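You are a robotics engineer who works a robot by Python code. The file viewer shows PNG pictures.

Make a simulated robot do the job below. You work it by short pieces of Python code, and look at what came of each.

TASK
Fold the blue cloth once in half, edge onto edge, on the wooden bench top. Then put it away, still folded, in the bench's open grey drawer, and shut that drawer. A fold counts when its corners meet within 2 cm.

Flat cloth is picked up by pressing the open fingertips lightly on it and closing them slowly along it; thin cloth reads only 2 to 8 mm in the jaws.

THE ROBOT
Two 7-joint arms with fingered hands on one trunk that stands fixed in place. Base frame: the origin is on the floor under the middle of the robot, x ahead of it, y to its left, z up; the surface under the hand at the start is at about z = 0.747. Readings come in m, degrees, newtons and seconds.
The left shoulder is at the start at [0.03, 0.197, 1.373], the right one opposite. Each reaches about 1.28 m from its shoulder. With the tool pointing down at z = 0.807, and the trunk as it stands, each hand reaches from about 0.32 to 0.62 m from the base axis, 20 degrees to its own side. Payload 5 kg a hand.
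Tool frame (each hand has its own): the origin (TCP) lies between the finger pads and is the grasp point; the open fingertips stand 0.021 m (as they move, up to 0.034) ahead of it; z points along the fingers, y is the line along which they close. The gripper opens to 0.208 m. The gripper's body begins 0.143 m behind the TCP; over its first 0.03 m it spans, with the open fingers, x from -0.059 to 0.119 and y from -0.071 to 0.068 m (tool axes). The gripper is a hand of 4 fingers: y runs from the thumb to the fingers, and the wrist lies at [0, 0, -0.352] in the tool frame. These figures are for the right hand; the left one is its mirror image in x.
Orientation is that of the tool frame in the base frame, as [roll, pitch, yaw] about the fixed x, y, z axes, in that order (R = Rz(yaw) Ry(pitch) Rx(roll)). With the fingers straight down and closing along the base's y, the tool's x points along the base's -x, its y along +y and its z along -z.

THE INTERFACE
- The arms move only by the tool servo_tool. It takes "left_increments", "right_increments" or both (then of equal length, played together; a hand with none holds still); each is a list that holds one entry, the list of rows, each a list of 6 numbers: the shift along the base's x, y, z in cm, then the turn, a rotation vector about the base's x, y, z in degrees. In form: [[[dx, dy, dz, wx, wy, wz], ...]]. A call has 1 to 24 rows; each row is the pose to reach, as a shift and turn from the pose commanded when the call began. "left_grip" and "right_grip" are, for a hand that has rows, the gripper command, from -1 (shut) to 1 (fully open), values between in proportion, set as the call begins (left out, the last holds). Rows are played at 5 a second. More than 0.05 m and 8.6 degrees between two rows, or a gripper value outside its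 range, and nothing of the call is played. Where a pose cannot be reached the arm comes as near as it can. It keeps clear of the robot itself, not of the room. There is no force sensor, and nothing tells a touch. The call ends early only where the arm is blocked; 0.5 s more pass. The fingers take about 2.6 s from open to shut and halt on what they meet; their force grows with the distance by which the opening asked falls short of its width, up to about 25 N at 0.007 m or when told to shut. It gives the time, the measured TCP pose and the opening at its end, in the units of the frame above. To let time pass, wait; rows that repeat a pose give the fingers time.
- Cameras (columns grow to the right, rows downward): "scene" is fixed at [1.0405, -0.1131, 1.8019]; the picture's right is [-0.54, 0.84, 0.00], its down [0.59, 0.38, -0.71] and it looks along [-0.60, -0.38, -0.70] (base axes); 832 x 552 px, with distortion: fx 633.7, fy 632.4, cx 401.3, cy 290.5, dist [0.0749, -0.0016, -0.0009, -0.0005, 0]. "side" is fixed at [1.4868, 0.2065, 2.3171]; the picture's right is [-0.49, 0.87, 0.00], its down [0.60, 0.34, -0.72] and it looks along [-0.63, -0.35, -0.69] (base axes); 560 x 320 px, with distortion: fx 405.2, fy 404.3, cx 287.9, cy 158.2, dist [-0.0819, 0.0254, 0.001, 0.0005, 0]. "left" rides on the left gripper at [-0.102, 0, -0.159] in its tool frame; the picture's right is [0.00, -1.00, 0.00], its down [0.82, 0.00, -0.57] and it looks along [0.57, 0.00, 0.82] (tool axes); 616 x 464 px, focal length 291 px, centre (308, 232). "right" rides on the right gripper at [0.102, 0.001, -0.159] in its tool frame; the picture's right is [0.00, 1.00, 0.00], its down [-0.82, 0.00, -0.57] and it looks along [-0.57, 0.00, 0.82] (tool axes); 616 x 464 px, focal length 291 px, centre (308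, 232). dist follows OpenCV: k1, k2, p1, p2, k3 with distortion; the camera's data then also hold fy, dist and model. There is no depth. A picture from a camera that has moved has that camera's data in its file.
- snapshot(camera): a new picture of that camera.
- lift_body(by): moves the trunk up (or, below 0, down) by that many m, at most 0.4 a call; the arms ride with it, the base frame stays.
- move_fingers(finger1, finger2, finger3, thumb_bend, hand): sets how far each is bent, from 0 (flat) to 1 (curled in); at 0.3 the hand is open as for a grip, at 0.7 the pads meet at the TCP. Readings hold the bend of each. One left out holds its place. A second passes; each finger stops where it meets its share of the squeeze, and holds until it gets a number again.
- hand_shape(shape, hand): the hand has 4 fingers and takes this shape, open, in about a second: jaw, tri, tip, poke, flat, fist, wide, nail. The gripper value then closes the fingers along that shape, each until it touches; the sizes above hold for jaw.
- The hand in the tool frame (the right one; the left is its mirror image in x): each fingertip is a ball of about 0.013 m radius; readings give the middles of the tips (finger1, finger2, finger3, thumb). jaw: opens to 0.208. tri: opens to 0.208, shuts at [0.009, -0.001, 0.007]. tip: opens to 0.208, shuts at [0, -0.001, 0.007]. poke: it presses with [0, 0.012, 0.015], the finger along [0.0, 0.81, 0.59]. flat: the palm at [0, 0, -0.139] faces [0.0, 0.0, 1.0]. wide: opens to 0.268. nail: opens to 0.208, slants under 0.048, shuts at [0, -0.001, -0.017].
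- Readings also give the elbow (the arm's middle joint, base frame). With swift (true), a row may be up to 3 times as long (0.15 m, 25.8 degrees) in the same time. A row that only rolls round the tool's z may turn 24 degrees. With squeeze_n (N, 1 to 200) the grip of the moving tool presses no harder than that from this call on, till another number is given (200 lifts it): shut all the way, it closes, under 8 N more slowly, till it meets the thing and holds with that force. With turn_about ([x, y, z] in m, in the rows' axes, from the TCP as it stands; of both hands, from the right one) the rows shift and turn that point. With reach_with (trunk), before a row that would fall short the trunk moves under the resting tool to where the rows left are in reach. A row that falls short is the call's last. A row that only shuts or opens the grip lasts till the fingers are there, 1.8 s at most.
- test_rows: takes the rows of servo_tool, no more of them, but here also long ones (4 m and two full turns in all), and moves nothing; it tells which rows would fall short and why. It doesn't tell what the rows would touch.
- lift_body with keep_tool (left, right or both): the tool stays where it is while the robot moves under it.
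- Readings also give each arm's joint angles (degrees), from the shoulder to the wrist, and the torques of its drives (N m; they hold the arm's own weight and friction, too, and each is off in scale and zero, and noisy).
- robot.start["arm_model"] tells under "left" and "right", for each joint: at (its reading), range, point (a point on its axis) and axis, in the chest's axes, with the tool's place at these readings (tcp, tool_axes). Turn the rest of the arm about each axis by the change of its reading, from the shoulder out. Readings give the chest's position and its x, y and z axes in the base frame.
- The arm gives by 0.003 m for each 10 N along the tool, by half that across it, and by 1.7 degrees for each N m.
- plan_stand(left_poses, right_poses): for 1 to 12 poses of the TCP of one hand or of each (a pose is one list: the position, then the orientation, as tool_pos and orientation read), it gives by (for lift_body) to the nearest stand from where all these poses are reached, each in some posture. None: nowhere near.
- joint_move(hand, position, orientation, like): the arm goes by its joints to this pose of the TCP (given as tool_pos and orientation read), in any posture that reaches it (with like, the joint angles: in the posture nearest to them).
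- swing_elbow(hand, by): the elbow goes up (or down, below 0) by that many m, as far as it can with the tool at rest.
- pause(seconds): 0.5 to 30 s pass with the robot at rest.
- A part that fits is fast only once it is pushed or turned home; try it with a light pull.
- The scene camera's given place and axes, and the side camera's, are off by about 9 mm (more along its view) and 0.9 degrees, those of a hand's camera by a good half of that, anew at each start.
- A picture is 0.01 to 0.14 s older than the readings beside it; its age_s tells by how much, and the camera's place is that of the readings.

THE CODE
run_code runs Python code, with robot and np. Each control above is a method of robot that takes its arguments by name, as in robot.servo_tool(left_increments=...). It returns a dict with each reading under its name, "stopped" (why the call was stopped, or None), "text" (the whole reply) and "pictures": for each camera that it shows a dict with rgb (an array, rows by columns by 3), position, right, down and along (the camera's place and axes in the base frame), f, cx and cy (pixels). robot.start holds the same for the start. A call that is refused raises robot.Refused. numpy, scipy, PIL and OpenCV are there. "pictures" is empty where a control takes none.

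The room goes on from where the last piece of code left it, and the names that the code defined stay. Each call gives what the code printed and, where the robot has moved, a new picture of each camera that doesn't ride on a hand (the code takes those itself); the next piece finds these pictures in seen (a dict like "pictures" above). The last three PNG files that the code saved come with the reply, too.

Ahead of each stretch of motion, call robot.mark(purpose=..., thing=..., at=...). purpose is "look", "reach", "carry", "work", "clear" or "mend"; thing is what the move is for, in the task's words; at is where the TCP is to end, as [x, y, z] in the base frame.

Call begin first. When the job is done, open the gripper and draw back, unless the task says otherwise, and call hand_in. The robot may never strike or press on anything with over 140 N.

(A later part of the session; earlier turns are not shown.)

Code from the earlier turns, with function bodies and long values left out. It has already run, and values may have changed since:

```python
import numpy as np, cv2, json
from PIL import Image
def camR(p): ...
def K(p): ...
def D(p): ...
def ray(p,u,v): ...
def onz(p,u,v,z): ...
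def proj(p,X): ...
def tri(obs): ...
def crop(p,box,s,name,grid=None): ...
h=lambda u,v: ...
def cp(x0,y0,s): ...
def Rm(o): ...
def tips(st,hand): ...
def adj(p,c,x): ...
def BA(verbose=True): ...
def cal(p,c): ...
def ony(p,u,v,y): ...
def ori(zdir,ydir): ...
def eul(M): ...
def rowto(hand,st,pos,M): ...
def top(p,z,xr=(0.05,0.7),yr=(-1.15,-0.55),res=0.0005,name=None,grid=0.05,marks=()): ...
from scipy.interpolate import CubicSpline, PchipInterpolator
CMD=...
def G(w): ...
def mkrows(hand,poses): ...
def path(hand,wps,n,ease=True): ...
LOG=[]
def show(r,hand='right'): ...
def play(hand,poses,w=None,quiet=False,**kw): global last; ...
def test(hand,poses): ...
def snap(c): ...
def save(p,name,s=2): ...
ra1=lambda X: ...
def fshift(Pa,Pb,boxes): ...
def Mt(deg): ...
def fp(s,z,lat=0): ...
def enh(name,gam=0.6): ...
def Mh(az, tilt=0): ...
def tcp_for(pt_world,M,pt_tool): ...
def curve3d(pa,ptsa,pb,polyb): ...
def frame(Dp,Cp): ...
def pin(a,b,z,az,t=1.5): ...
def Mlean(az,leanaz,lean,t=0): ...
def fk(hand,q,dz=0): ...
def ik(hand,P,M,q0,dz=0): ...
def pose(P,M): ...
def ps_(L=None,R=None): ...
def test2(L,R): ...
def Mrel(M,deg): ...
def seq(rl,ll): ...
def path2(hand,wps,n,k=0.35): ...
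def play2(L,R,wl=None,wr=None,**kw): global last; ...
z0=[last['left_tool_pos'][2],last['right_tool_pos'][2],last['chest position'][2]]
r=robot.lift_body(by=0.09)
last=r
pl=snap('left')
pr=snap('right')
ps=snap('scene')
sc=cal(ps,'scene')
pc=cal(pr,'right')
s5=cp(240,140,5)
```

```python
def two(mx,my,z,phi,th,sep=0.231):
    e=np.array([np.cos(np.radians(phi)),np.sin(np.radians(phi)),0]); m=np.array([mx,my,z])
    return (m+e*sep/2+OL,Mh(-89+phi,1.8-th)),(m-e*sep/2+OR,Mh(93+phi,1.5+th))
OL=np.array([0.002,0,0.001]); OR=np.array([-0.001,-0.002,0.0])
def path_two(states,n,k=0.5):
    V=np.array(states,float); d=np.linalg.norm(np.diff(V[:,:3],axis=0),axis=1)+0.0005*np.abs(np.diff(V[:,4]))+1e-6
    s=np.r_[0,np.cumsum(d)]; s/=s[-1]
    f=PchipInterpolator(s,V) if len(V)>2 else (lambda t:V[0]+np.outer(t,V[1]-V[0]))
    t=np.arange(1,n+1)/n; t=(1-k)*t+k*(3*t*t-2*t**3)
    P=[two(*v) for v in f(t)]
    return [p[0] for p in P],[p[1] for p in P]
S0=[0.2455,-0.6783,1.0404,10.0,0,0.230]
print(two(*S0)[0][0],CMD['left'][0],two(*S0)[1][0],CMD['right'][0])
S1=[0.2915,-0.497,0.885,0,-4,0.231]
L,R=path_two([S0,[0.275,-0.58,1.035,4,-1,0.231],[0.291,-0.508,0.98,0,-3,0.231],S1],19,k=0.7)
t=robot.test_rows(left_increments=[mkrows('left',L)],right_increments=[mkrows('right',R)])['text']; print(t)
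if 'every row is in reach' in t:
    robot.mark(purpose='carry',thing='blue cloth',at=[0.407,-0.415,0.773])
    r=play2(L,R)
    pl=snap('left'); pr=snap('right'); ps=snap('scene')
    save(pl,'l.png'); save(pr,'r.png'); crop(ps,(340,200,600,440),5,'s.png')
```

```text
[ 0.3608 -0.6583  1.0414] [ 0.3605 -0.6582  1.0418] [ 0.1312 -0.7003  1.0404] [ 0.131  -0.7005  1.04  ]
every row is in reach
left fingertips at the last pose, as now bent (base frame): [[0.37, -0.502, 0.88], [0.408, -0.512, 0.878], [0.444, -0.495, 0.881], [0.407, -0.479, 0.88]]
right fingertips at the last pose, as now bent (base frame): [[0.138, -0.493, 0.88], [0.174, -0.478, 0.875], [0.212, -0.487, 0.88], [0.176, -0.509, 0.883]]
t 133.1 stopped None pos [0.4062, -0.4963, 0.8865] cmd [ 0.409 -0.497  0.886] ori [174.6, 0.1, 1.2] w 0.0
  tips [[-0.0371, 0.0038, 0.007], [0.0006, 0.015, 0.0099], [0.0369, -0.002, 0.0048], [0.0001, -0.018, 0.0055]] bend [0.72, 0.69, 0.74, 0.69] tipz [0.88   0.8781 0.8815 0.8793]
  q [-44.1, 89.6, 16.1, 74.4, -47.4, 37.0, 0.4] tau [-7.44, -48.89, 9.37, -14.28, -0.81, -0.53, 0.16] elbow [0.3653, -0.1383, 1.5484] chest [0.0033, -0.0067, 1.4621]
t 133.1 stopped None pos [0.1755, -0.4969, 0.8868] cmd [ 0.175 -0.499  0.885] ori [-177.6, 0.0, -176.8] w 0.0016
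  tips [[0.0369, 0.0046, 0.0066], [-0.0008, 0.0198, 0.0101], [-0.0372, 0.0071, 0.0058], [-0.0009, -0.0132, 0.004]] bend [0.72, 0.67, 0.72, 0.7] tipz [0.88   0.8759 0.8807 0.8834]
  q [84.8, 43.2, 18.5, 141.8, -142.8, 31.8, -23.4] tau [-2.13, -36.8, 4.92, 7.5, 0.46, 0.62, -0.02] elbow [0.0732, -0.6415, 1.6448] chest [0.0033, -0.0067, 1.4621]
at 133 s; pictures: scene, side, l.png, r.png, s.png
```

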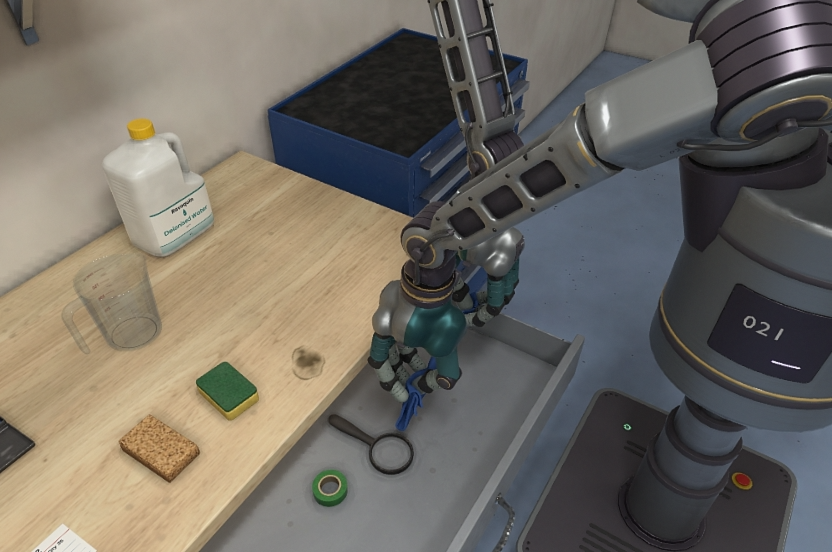

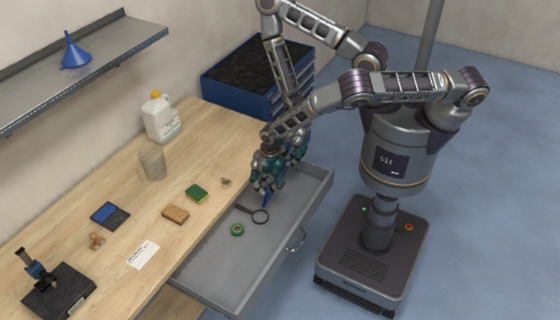

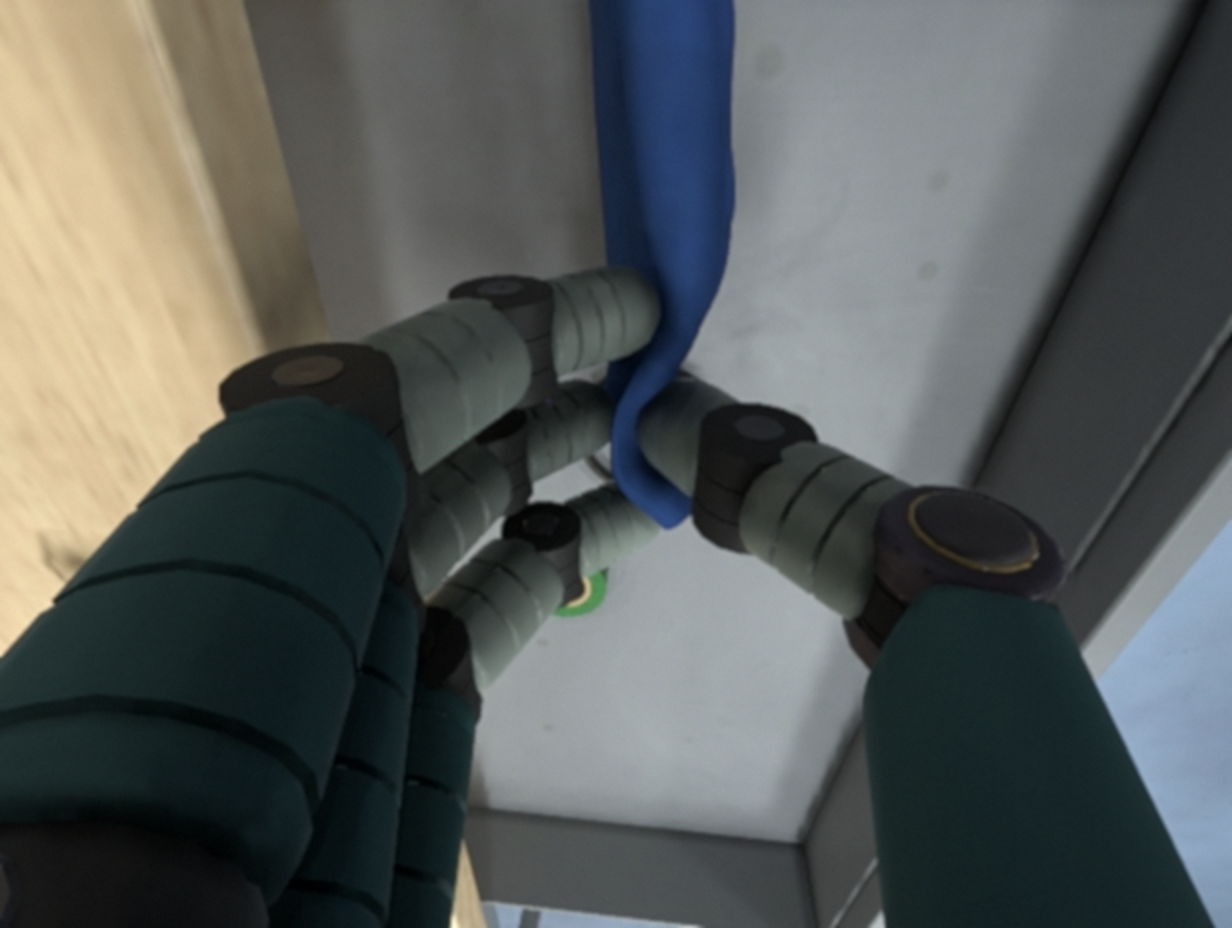

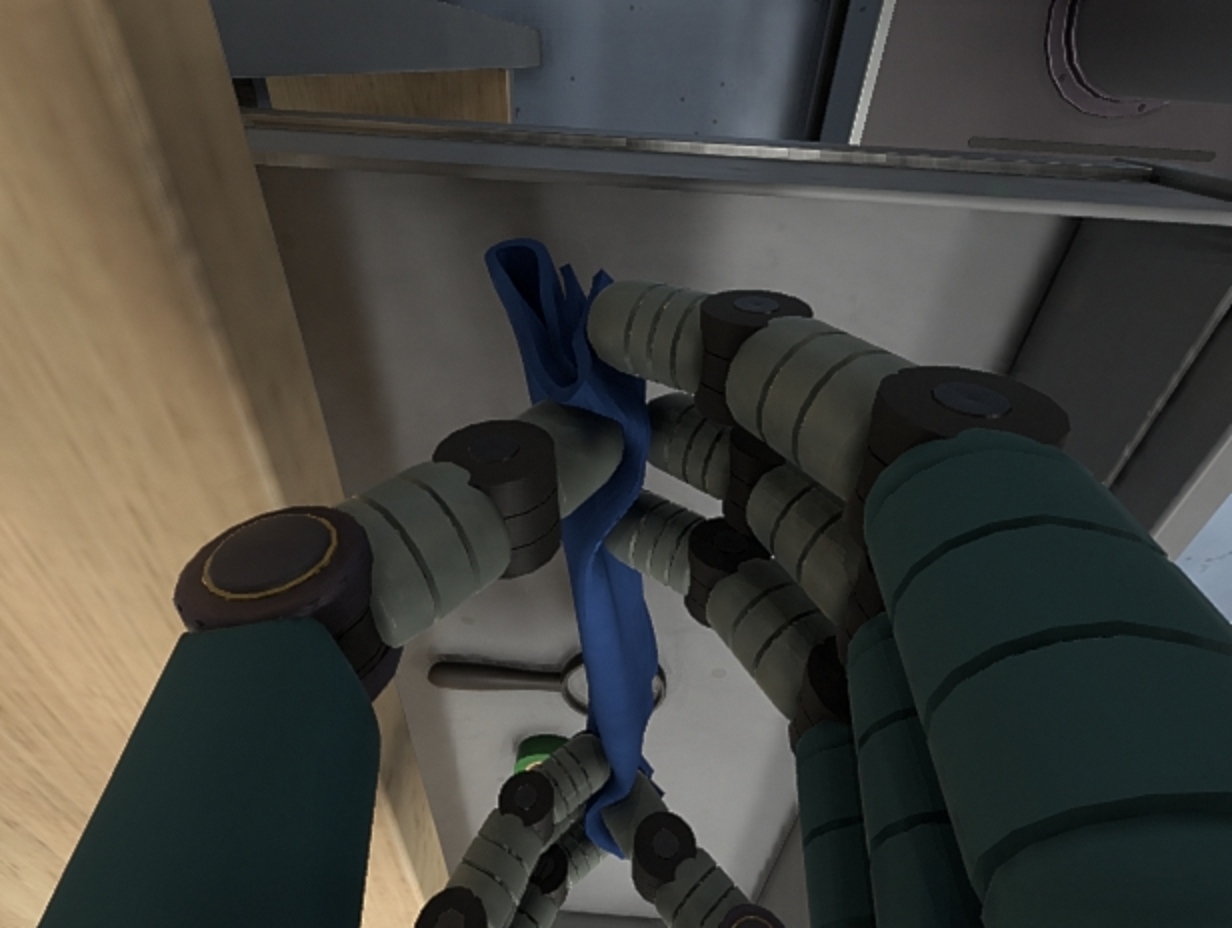

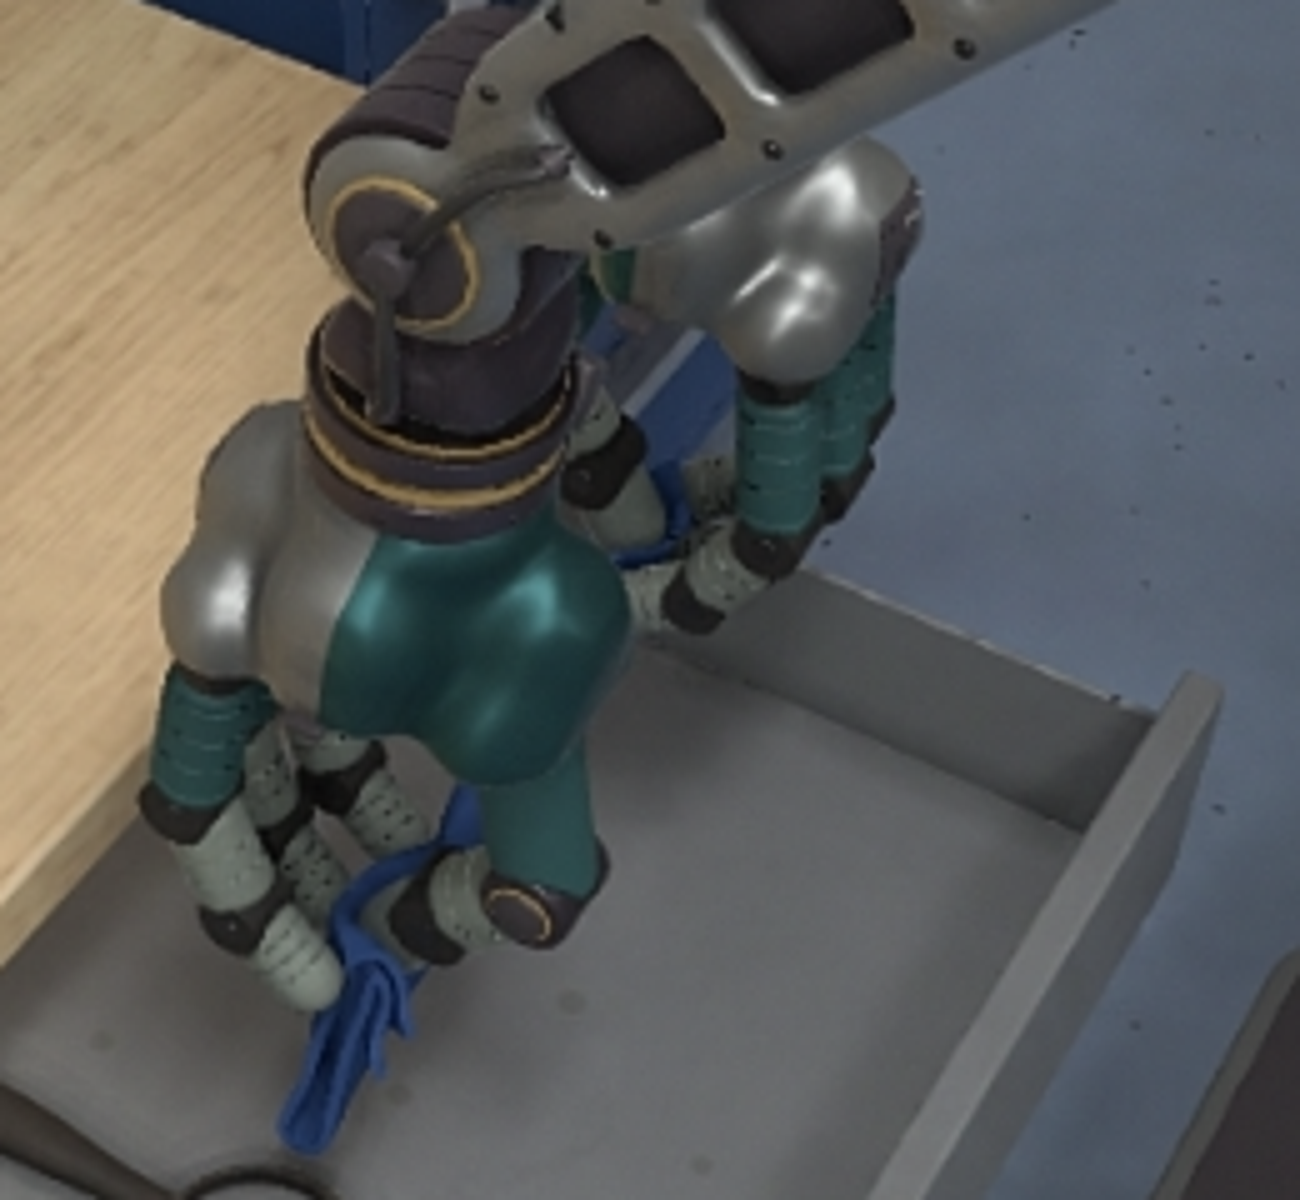

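```python
pc=cal(pr,'right'); sc=cal(ps,'scene')
print('cam',pc['position'])
print('wall inner top',[onz(pc,*h(u,v),0.832) for u,v in [(260,166),(650,192),(1080,217),(1230,225)]])
print('front floor',[onz(pc,*h(u,v),0.749) for u,v in [(1081,219),(1008,370)]])
print('ring left',onz(pc,*h(585,655),0.757),'handle',onz(pc,*h(432,675),0.757))
print('E2',[onz(pc,*h(515,241),z) for z in (0.765,0.775,0.785)])
print(tips(r,'right'))
st=[S1,[0.2915,-0.492,0.860,0,0,0.231],[0.2915,-0.45,0.832,0,8,0.231],[0.2915,-0.405,0.812,0,16,0.231],[0.2915,-0.418,0.785,0,8,0.231],[0.2915,-0.418,0.773,0,0,0.231]]
L,R=path_two(st,20)
q=np.array(r['right_joint angles']); ql=np.array(r['left_joint angles'])
for (P,M),(Pl,Ml) in zip(R,L):
    q,e=ik('right',P,M,q,0.09); ql,el=ik('left',Pl,Ml,ql,0.09); print(np.round(P,3),np.round(q),round(e,1),np.round(ql),round(el,1))
test2(L,R)
```

```text
cam [ 0.0782 -0.4952  1.0363]
wall inner top [array([ 0.1129, -0.6203,  0.832 ]), array([ 0.1129, -0.4932,  0.832 ]), array([ 0.1118, -0.3562,  0.832 ]), array([ 0.1112, -0.3093,  0.832 ])]
front floor [array([ 0.1262, -0.2989,  0.749 ]), array([ 0.2004, -0.2991,  0.749 ])]
ring left [ 0.4514 -0.5142  0.757 ] handle [ 0.4919 -0.6368  0.757 ]
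E2 [array([ 0.1483, -0.5518,  0.765 ]), array([ 0.1457, -0.5497,  0.775 ]), array([ 0.1431, -0.5476,  0.785 ])]
[[ 0.1384 -0.4946  0.88  ]
 [ 0.1752 -0.4775  0.8759]
 [ 0.2123 -0.488   0.8807]
 [ 0.1771 -0.5102  0.8834]]
[ 0.175 -0.499  0.88 ] [  84.   44.   17.  140. -142.   30.  -25.] 0.0 [-44.  91.  17.  72. -47.  39.  -1.] 0.0
[ 0.175 -0.498  0.873] [  84.   44.   17.  139. -141.   28.  -25.] 0.0 [-44.  92.  17.  70. -47.  40.  -2.] 0.0
[ 0.175 -0.496  0.866] [  84.   45.   16.  138. -140.   27.  -26.] 0.0 [-44.  93.  17.  68. -46.  41.  -2.] 0.0
[ 0.175 -0.494  0.86 ] [  83.   46.   15.  137. -140.   25.  -27.] 0.0 [-45.  95.  17.  67. -46.  43.  -3.] 0.0
[ 0.175 -0.49   0.854] [  82.   46.   14.  136. -139.   23.  -28.] 0.0 [-45.  96.  17.  65. -46.  45.  -3.] 0.0
[ 0.175 -0.482  0.848] [  82.   47.   13.  135. -138.   22.  -29.] 0.0 [-45.  96.  17.  64. -46.  46.  -3.] 0.0
[ 0.175 -0.473  0.843] [  81.   48.   13.  134. -137.   20.  -30.] 0.0 [-45.  97.  16.  64. -45.  47.  -4.] 0.0
[ 0.175 -0.463  0.837] [  80.   48.   12.  134. -136.   19.  -30.] 0.0 [-46.  97.  16.  63. -45.  49.  -4.] 0.0
[ 0.175 -0.453  0.832] [  80.   49.   11.  133. -135.   17.  -31.] 0.0 [-46.  98.  16.  63. -45.  50.  -4.] 0.0
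[ 0.175 -0.442  0.828] [  78.   50.    9.  132. -134.   15.  -31.] 0.0 [-46.  99.  15.  62. -45.  52.  -4.] 0.0
[ 0.175 -0.429  0.824] [  77.   51.    8.  132. -133.   12.  -32.] 0.0 [-46.  99.  15.  61. -45.  54.  -5.] 0.0
[ 0.175 -0.417  0.82 ] [  75.   51.    6.  131. -132.    9.  -33.] 0.0 [-46. 100.  14.  60. -44.  56.  -5.] 0.0
[ 0.175 -0.409  0.816] [  74.   52.    5.  130. -131.    7.  -33.] 0.0 [-46. 101.  14.  59. -44.  57.  -5.] 0.0
[ 0.175 -0.407  0.811] [  74.   53.    5.  130. -131.    7.  -33.] 0.0 [-46. 101.  14.  59. -44.  58.  -5.] 0.0
[ 0.175 -0.411  0.803] [  76.   54.    7.  130. -132.   10.  -32.] 0.0 [-46. 102.  14.  59. -45.  56.  -5.] 0.0
[ 0.175 -0.416  0.795] [  79.   55.   10.  130. -135.   16.  -31.] 0.0 [-45. 101.  14.  61. -45.  52.  -4.] 0.0
[ 0.175 -0.42   0.788] [  82.   57.   13.  131. -139.   21.  -28.] 0.0 [-44. 100.  13.  64. -46.  48.  -3.] 0.0
[ 0.175 -0.42   0.782] [  84.   59.   15.  132. -143.   27.  -26.] 0.0 [-43.  99.  13.  67. -48.  43.  -2.] 0.0
[ 0.175 -0.42   0.777] [  85.   61.   17.  134. -146.   34.  -23.] 0.0 [-42.  98.  12.  71. -49.  37.  -1.] 0.0
[ 0.175 -0.42   0.773] [  86.   63.   18.  135. -149.   40.  -21.] 0.0 [-42.  97.  11.  74. -50.  32.   1.] 0.0
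every row is in reach
left fingertips at the last pose, as now bent (base frame): [[0.37, -0.422, 0.768], [0.408, -0.433, 0.765], [0.444, -0.415, 0.769], [0.407, -0.4, 0.769]]
right fingertips at the last pose, as now bent (base frame): [[0.138, -0.414, 0.768], [0.174, -0.398, 0.765], [0.212, -0.408, 0.768], [0.176, -0.43, 0.77]]
at 134 s; pictures: scene, side
```

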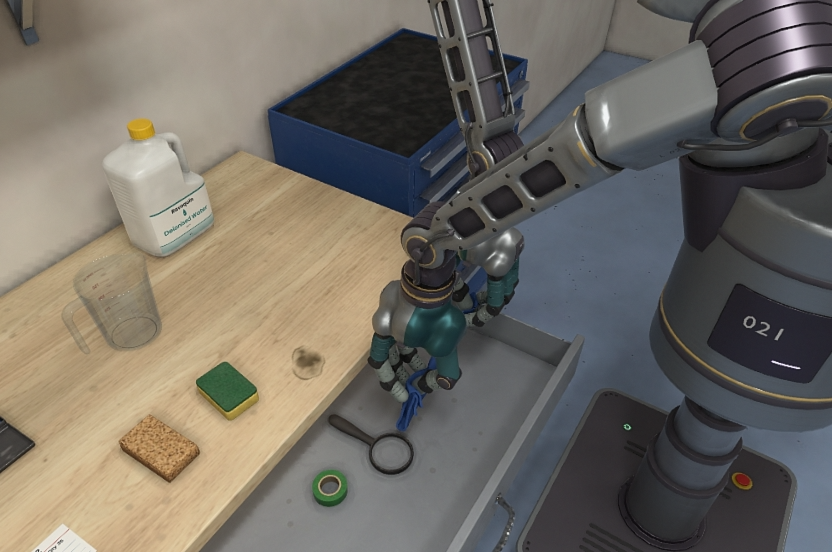

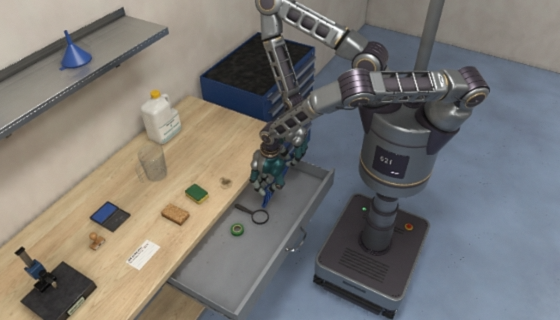

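```python
S2=[0.2915,-0.398,0.820,0,15,0.231]
L,R=path_two([S1,[0.2915,-0.490,0.860,0,0,0.231],[0.2915,-0.452,0.836,0,7,0.231],S2],13,k=0.5)
robot.mark(purpose='carry',thing='blue cloth',at=[0.407,-0.415,0.773])
r=play2(L,R)
pl=snap('left'); pr=snap('right'); ps=snap('scene')
save(pl,'l.png'); save(pr,'r.png'); crop(ps,(360,240,600,480),5,'s.png')
```

```text
t 136.8 stopped None pos [0.4051, -0.3983, 0.8204] cmd [ 0.409 -0.398  0.821] ori [-166.8, 0.0, 1.0] w 0.0
  tips [[-0.0374, 0.004, 0.0057], [0.0002, 0.0156, 0.0088], [0.0369, -0.002, 0.0048], [-0.0003, -0.0185, 0.006]] bend [0.72, 0.69, 0.74, 0.69] tipz [0.8139 0.8083 0.8162 0.8188]
  q [-45.8, 97.9, 13.5, 65.2, -45.2, 54.0, -2.8] tau [-6.1, -48.87, 5.95, -13.24, -0.81, 1.3, 0.24] elbow [0.3493, -0.1626, 1.4797] chest [0.0035, -0.0067, 1.4619]
t 136.8 stopped None pos [0.176, -0.3961, 0.8207] cmd [ 0.175 -0.4    0.82 ] ori [163.4, 0.0, -176.9] w 0.0016
  tips [[0.0369, 0.0046, 0.0066], [-0.0008, 0.0198, 0.0101], [-0.0372, 0.0071, 0.0058], [0.0011, -0.0123, 0.0029]] bend [0.72, 0.67, 0.72, 0.7] tipz [0.8157 0.8167 0.8172 0.8144]
  q [77.2, 52.2, 8.9, 132.9, -132.1, 12.0, -32.5] tau [-2.89, -36.75, 3.77, 9.57, 0.51, -0.9, 0.02] elbow [0.1248, -0.6543, 1.5737] chest [0.0035, -0.0067, 1.4619]
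at 137 s; pictures: scene, side, l.png, r.png, s.png
```

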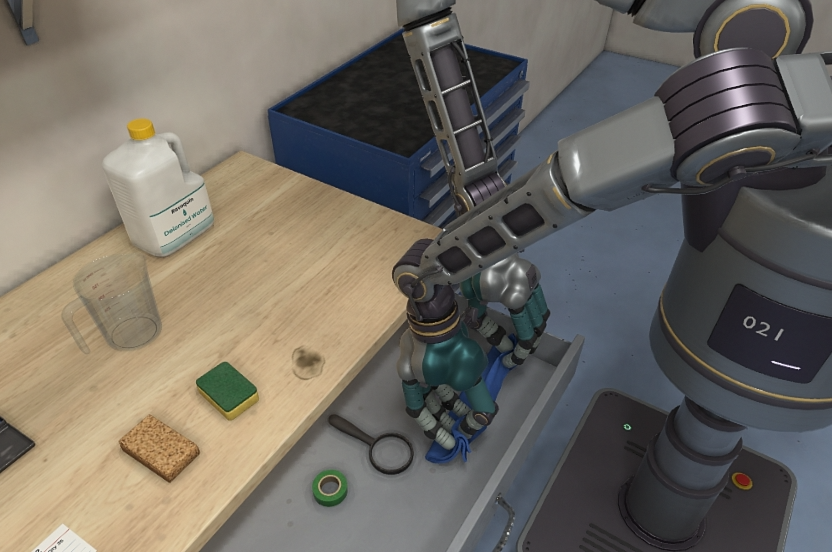

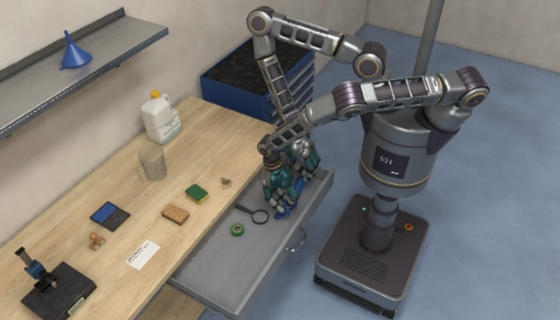

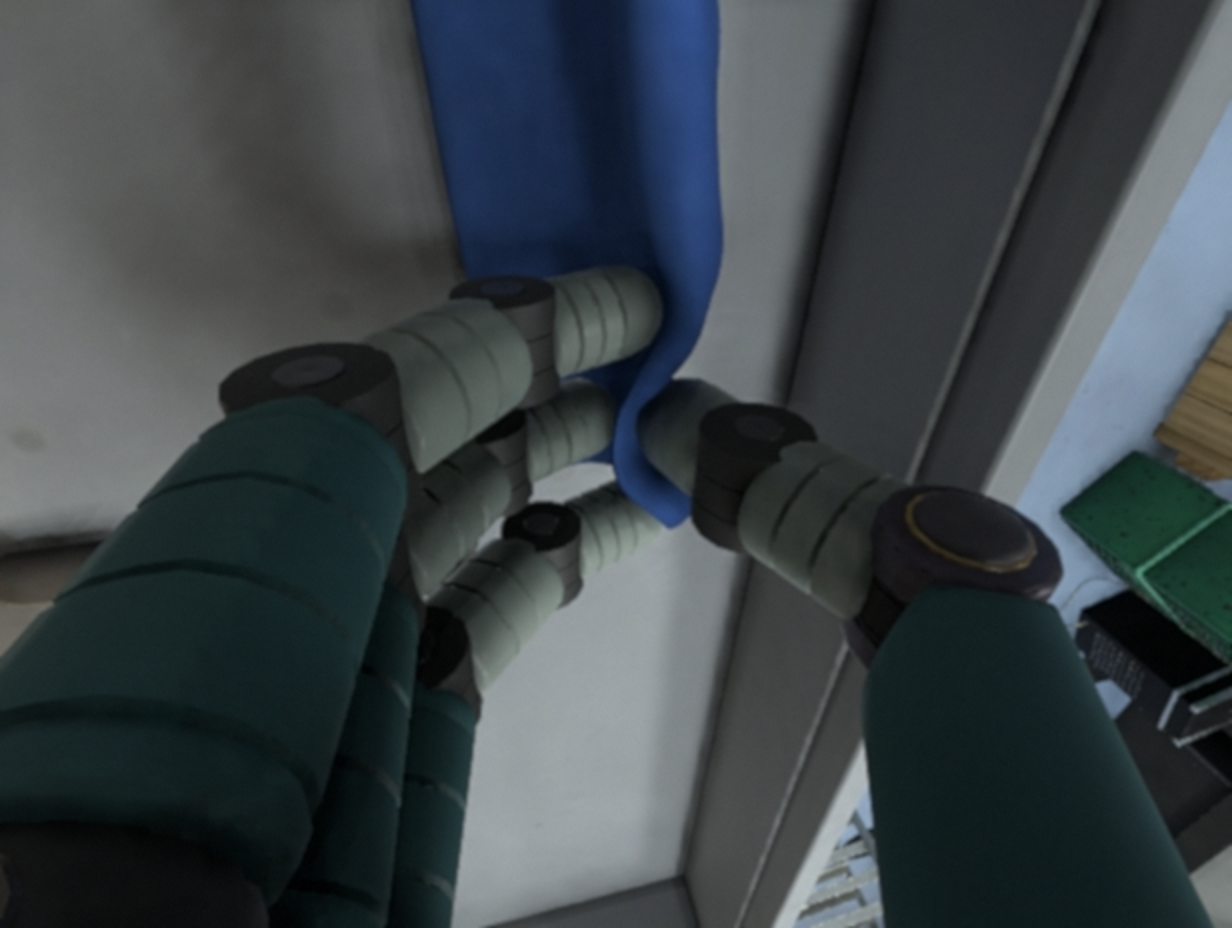

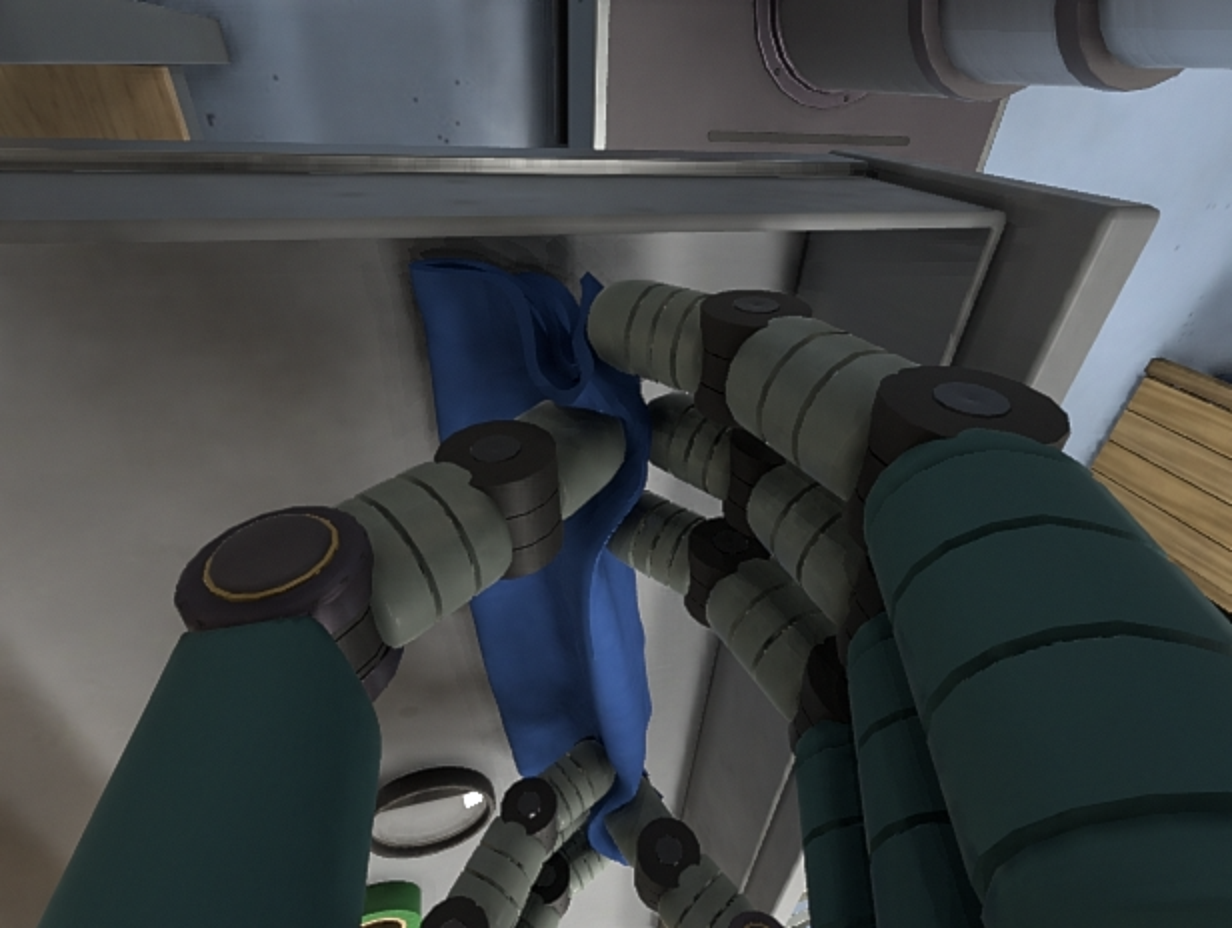

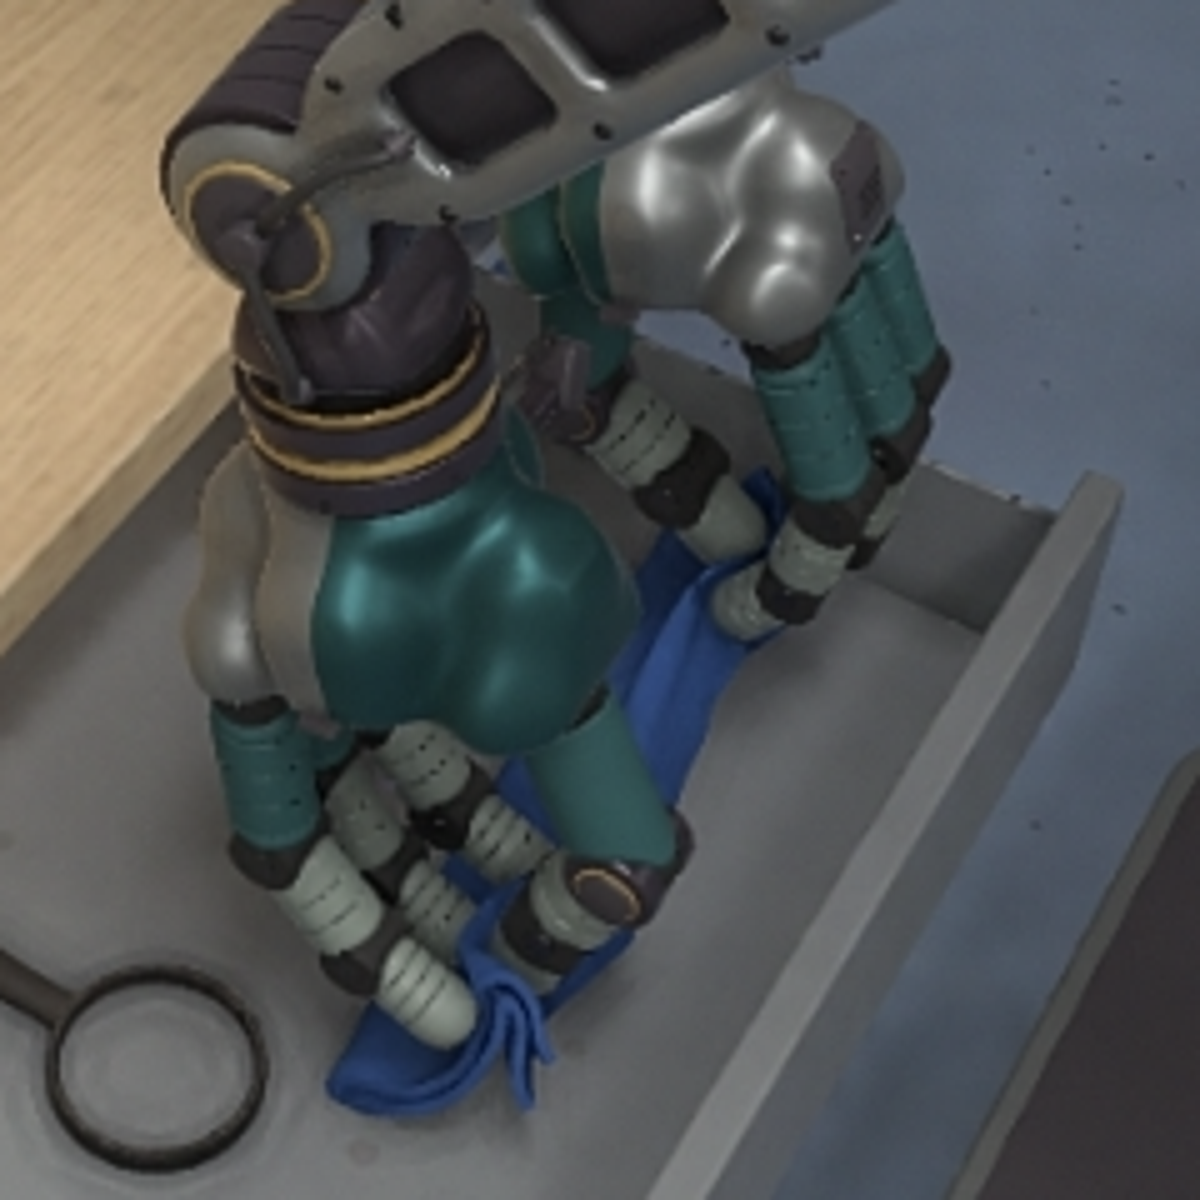

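```python
S3=[0.2920,-0.420,0.785,0,9,0.232]
L,R=path_two([S2,[0.2917,-0.403,0.808,0,15,0.231],[0.292,-0.414,0.796,0,13,0.2315],S3],7,k=0.4)
robot.mark(purpose='carry',thing='blue cloth',at=[0.407,-0.415,0.773])
r=play2(L,R)
pl=snap('left'); pr=snap('right'); ps=snap('scene')
save(pl,'l.png'); save(pr,'r.png'); crop(ps,(360,240,600,480),5,'s.png')
```

```text
t 138.6 stopped None pos [0.4061, -0.4174, 0.7883] cmd [ 0.41  -0.42   0.786] ori [-172.7, -0.1, 1.2] w 0.0
  tips [[-0.0374, 0.004, 0.0057], [0.0001, 0.0152, 0.0105], [0.0369, -0.002, 0.0048], [0.0003, -0.0165, 0.0054]] bend [0.72, 0.69, 0.74, 0.69] tipz [0.7821 0.776  0.7839 0.785 ]
  q [-44.6, 99.7, 13.0, 65.2, -46.5, 46.5, -2.2] tau [-6.23, -49.36, 5.8, -13.76, -1.07, 0.53, 0.28] elbow [0.356, -0.1577, 1.4613] chest [0.0031, -0.0062, 1.4619]
t 138.6 stopped None pos [0.1768, -0.4191, 0.7876] cmd [ 0.175 -0.422  0.785] ori [169.5, -0.1, -176.8] w 0.0016
  tips [[0.0369, 0.0046, 0.0066], [-0.0008, 0.0198, 0.0101], [-0.0372, 0.0071, 0.0058], [0.0011, -0.0123, 0.0029]] bend [0.72, 0.67, 0.72, 0.7] tipz [0.782  0.7813 0.7831 0.7825]
  q [82.9, 57.2, 14.5, 131.7, -138.4, 23.0, -29.6] tau [-1.26, -35.87, 4.54, 9.73, 0.72, 0.32, 0.1] elbow [0.0967, -0.6686, 1.5304] chest [0.0031, -0.0062, 1.4619]
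at 139 s; pictures: scene, side, l.png, r.png, s.png
```

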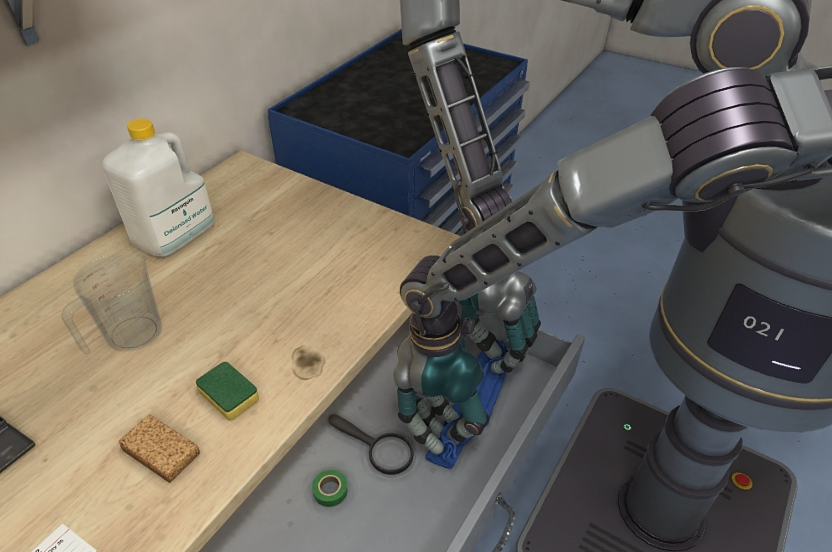

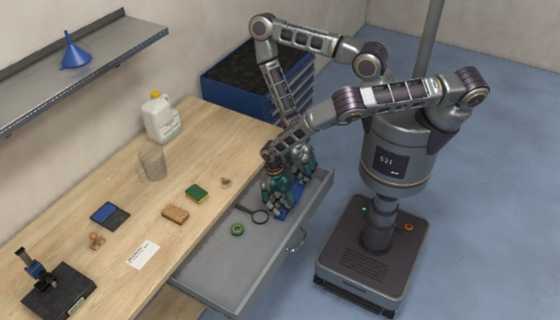

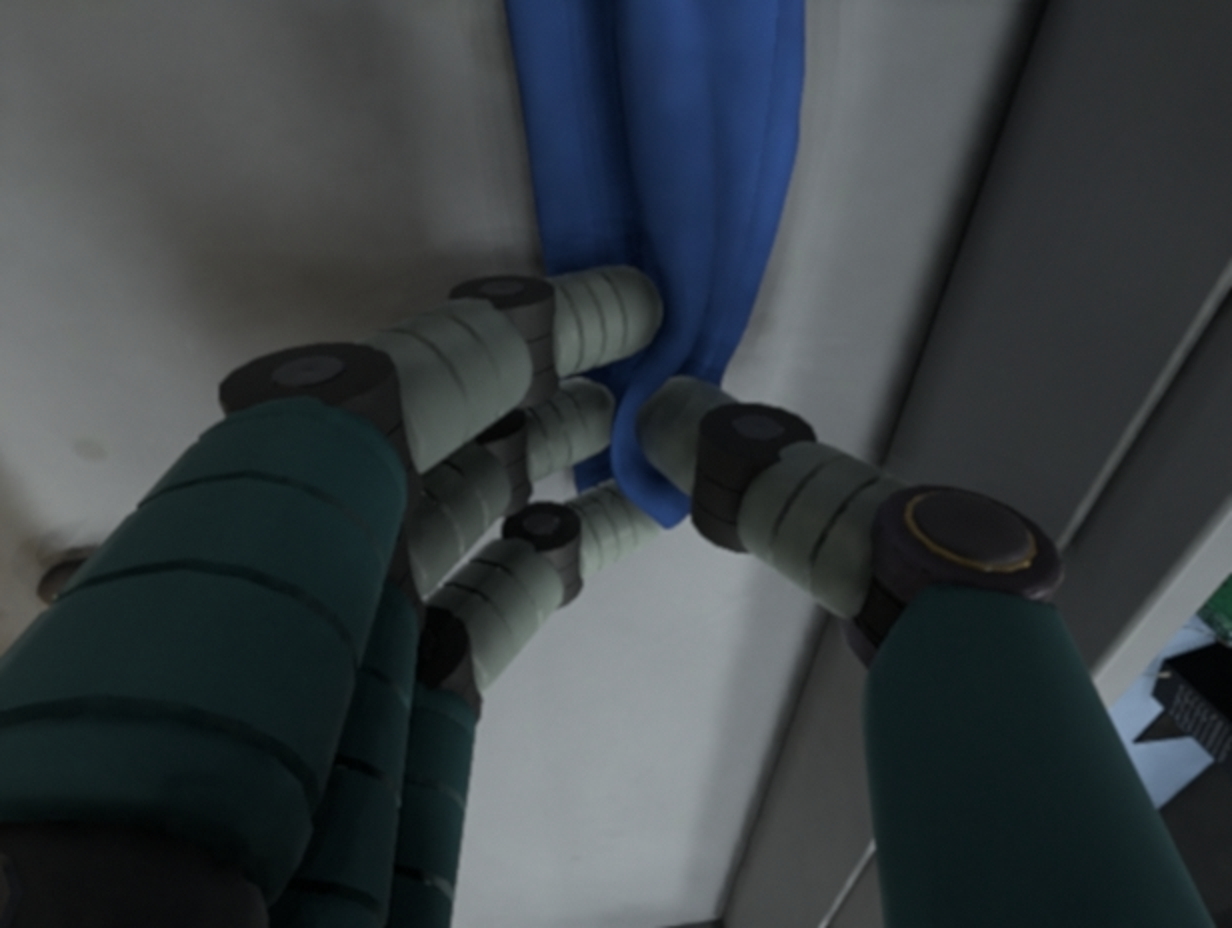

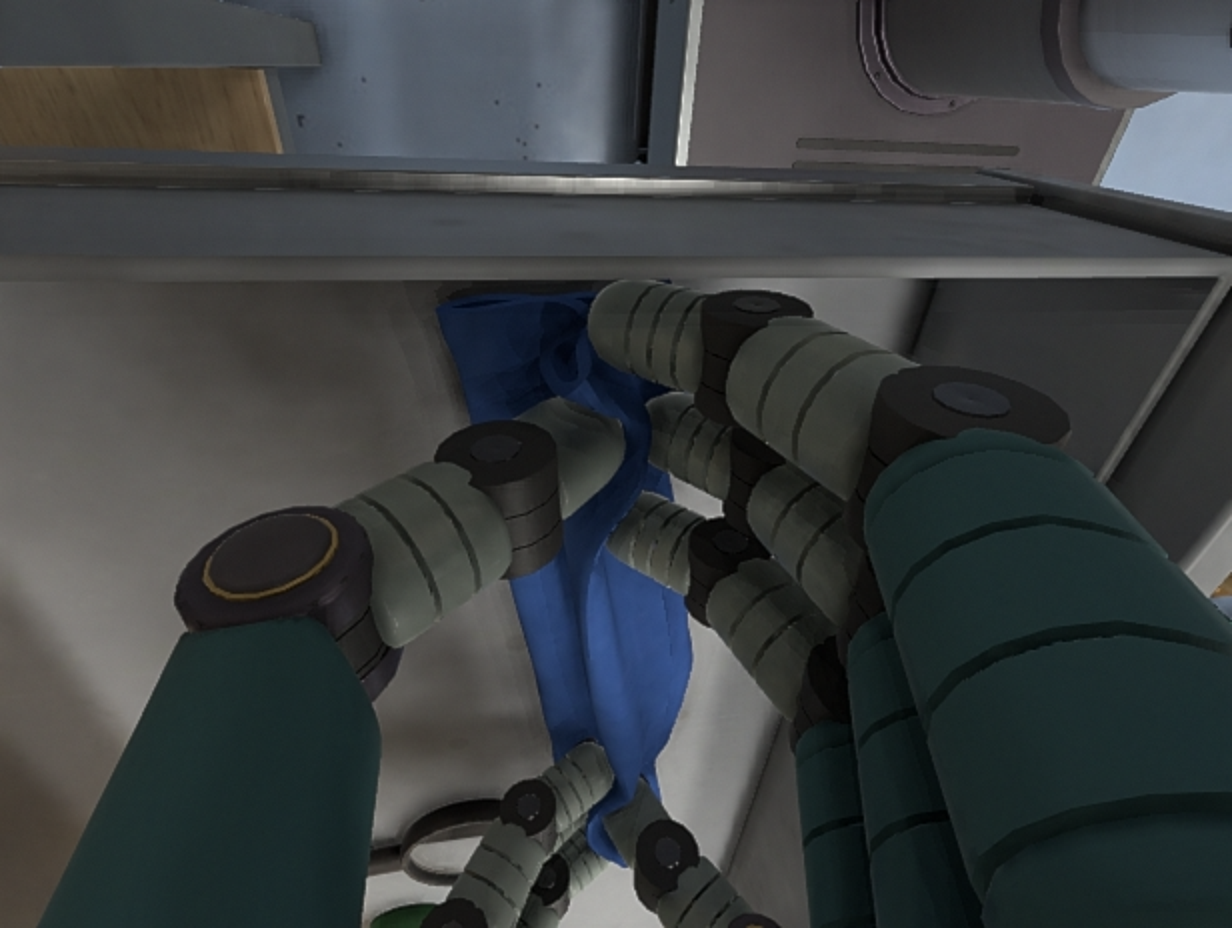

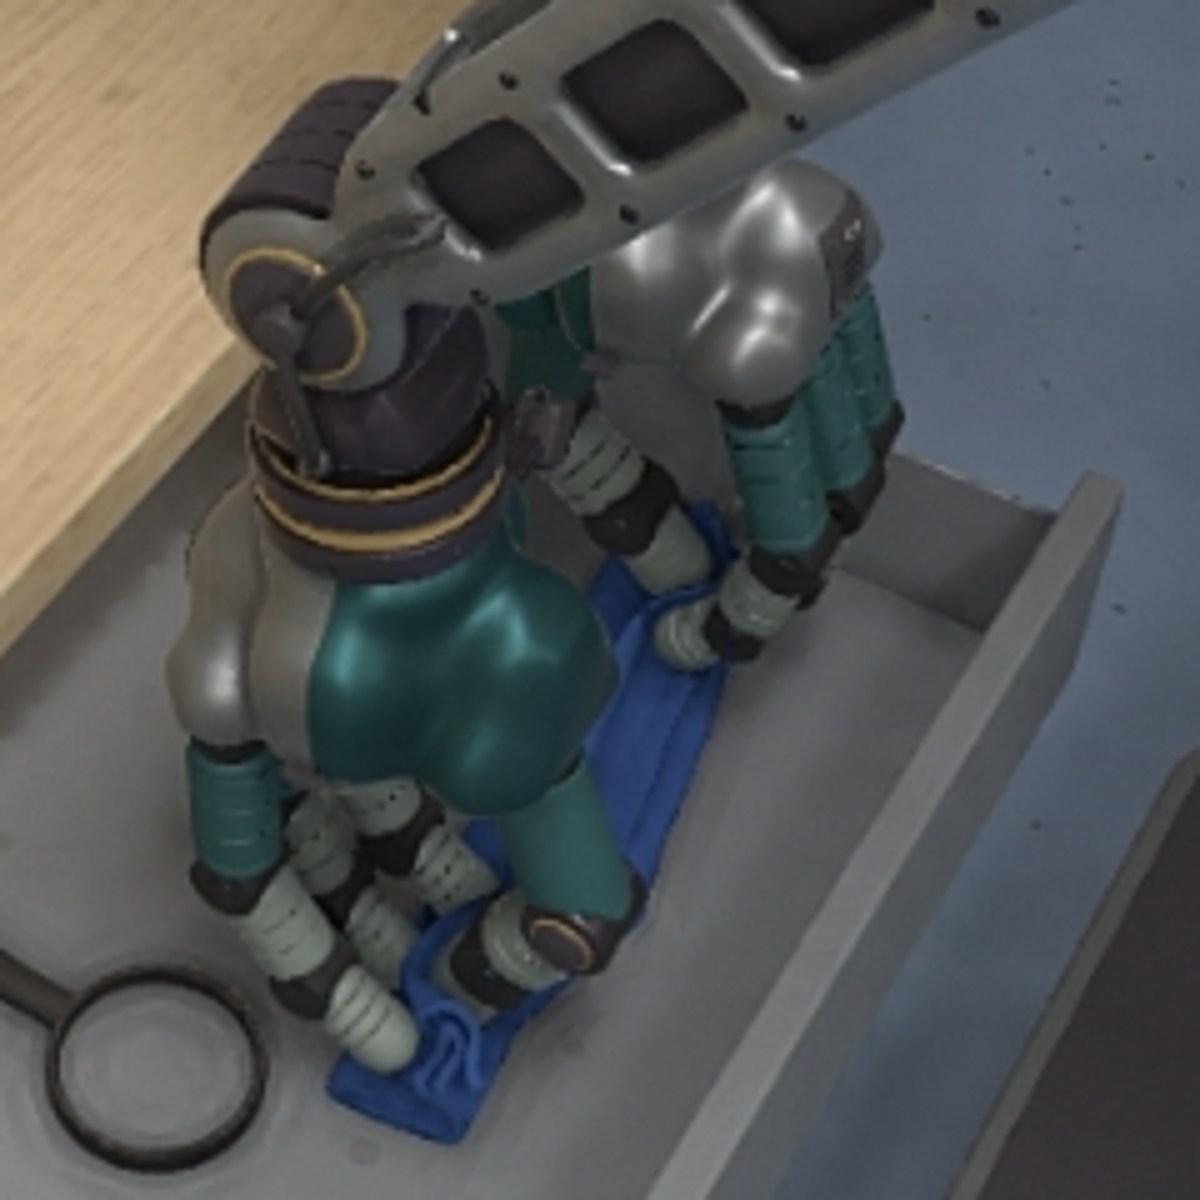

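```python
def gam(p,box,s,name,g=0.6):
    a=(255*(p['rgb']/255.)**g).astype('uint8'); im=Image.fromarray(a).crop(box); im.resize((im.width*s,im.height*s),Image.BICUBIC).save(name)
gam(ps,(410,420,490,480),14,'a.png',0.65); gam(pr,(200,125,370,260),7,'b.png',0.5)
sc=cal(ps,'scene'); pc=cal(pr,'right'); s5=cp(360,240,5)
print('E1',onz(sc,*s5(328,1092),0.753),'bend',onz(sc,*s5(455,1142),0.752),'hem mid',onz(sc,*s5(655,890),0.752),onz(sc,*s5(715,730),0.752))
print('E2',onz(pc,*h(438,305),0.753),'crease',[onz(pc,*h(u,v),0.753) for u,v in [(470,420),(512,590),(555,760)]],'hem',[onz(pc,*h(u,v),0.752) for u,v in [(670,282),(690,650),(657,765)]])
top(pl,0.753,(0.25,0.55),(-0.55,-0.28),0.0003,'lt.png')
```

```text
E1 [ 0.4586 -0.4331  0.753 ] bend [ 0.4503 -0.383   0.752 ] hem mid [ 0.3093 -0.3719  0.752 ] [ 0.224  -0.3874  0.752 ]
E2 [ 0.1439 -0.4712  0.753 ] crease [array([ 0.185 , -0.4652,  0.753 ]), array([ 0.2707, -0.4551,  0.753 ]), array([ 0.4125, -0.4377,  0.753 ])] hem [array([ 0.1374, -0.3977,  0.752 ]), array([ 0.3277, -0.367 ,  0.752 ]), array([ 0.437 , -0.3746,  0.752 ])]
at 139 s; pictures: a.png, b.png, lt.png
```

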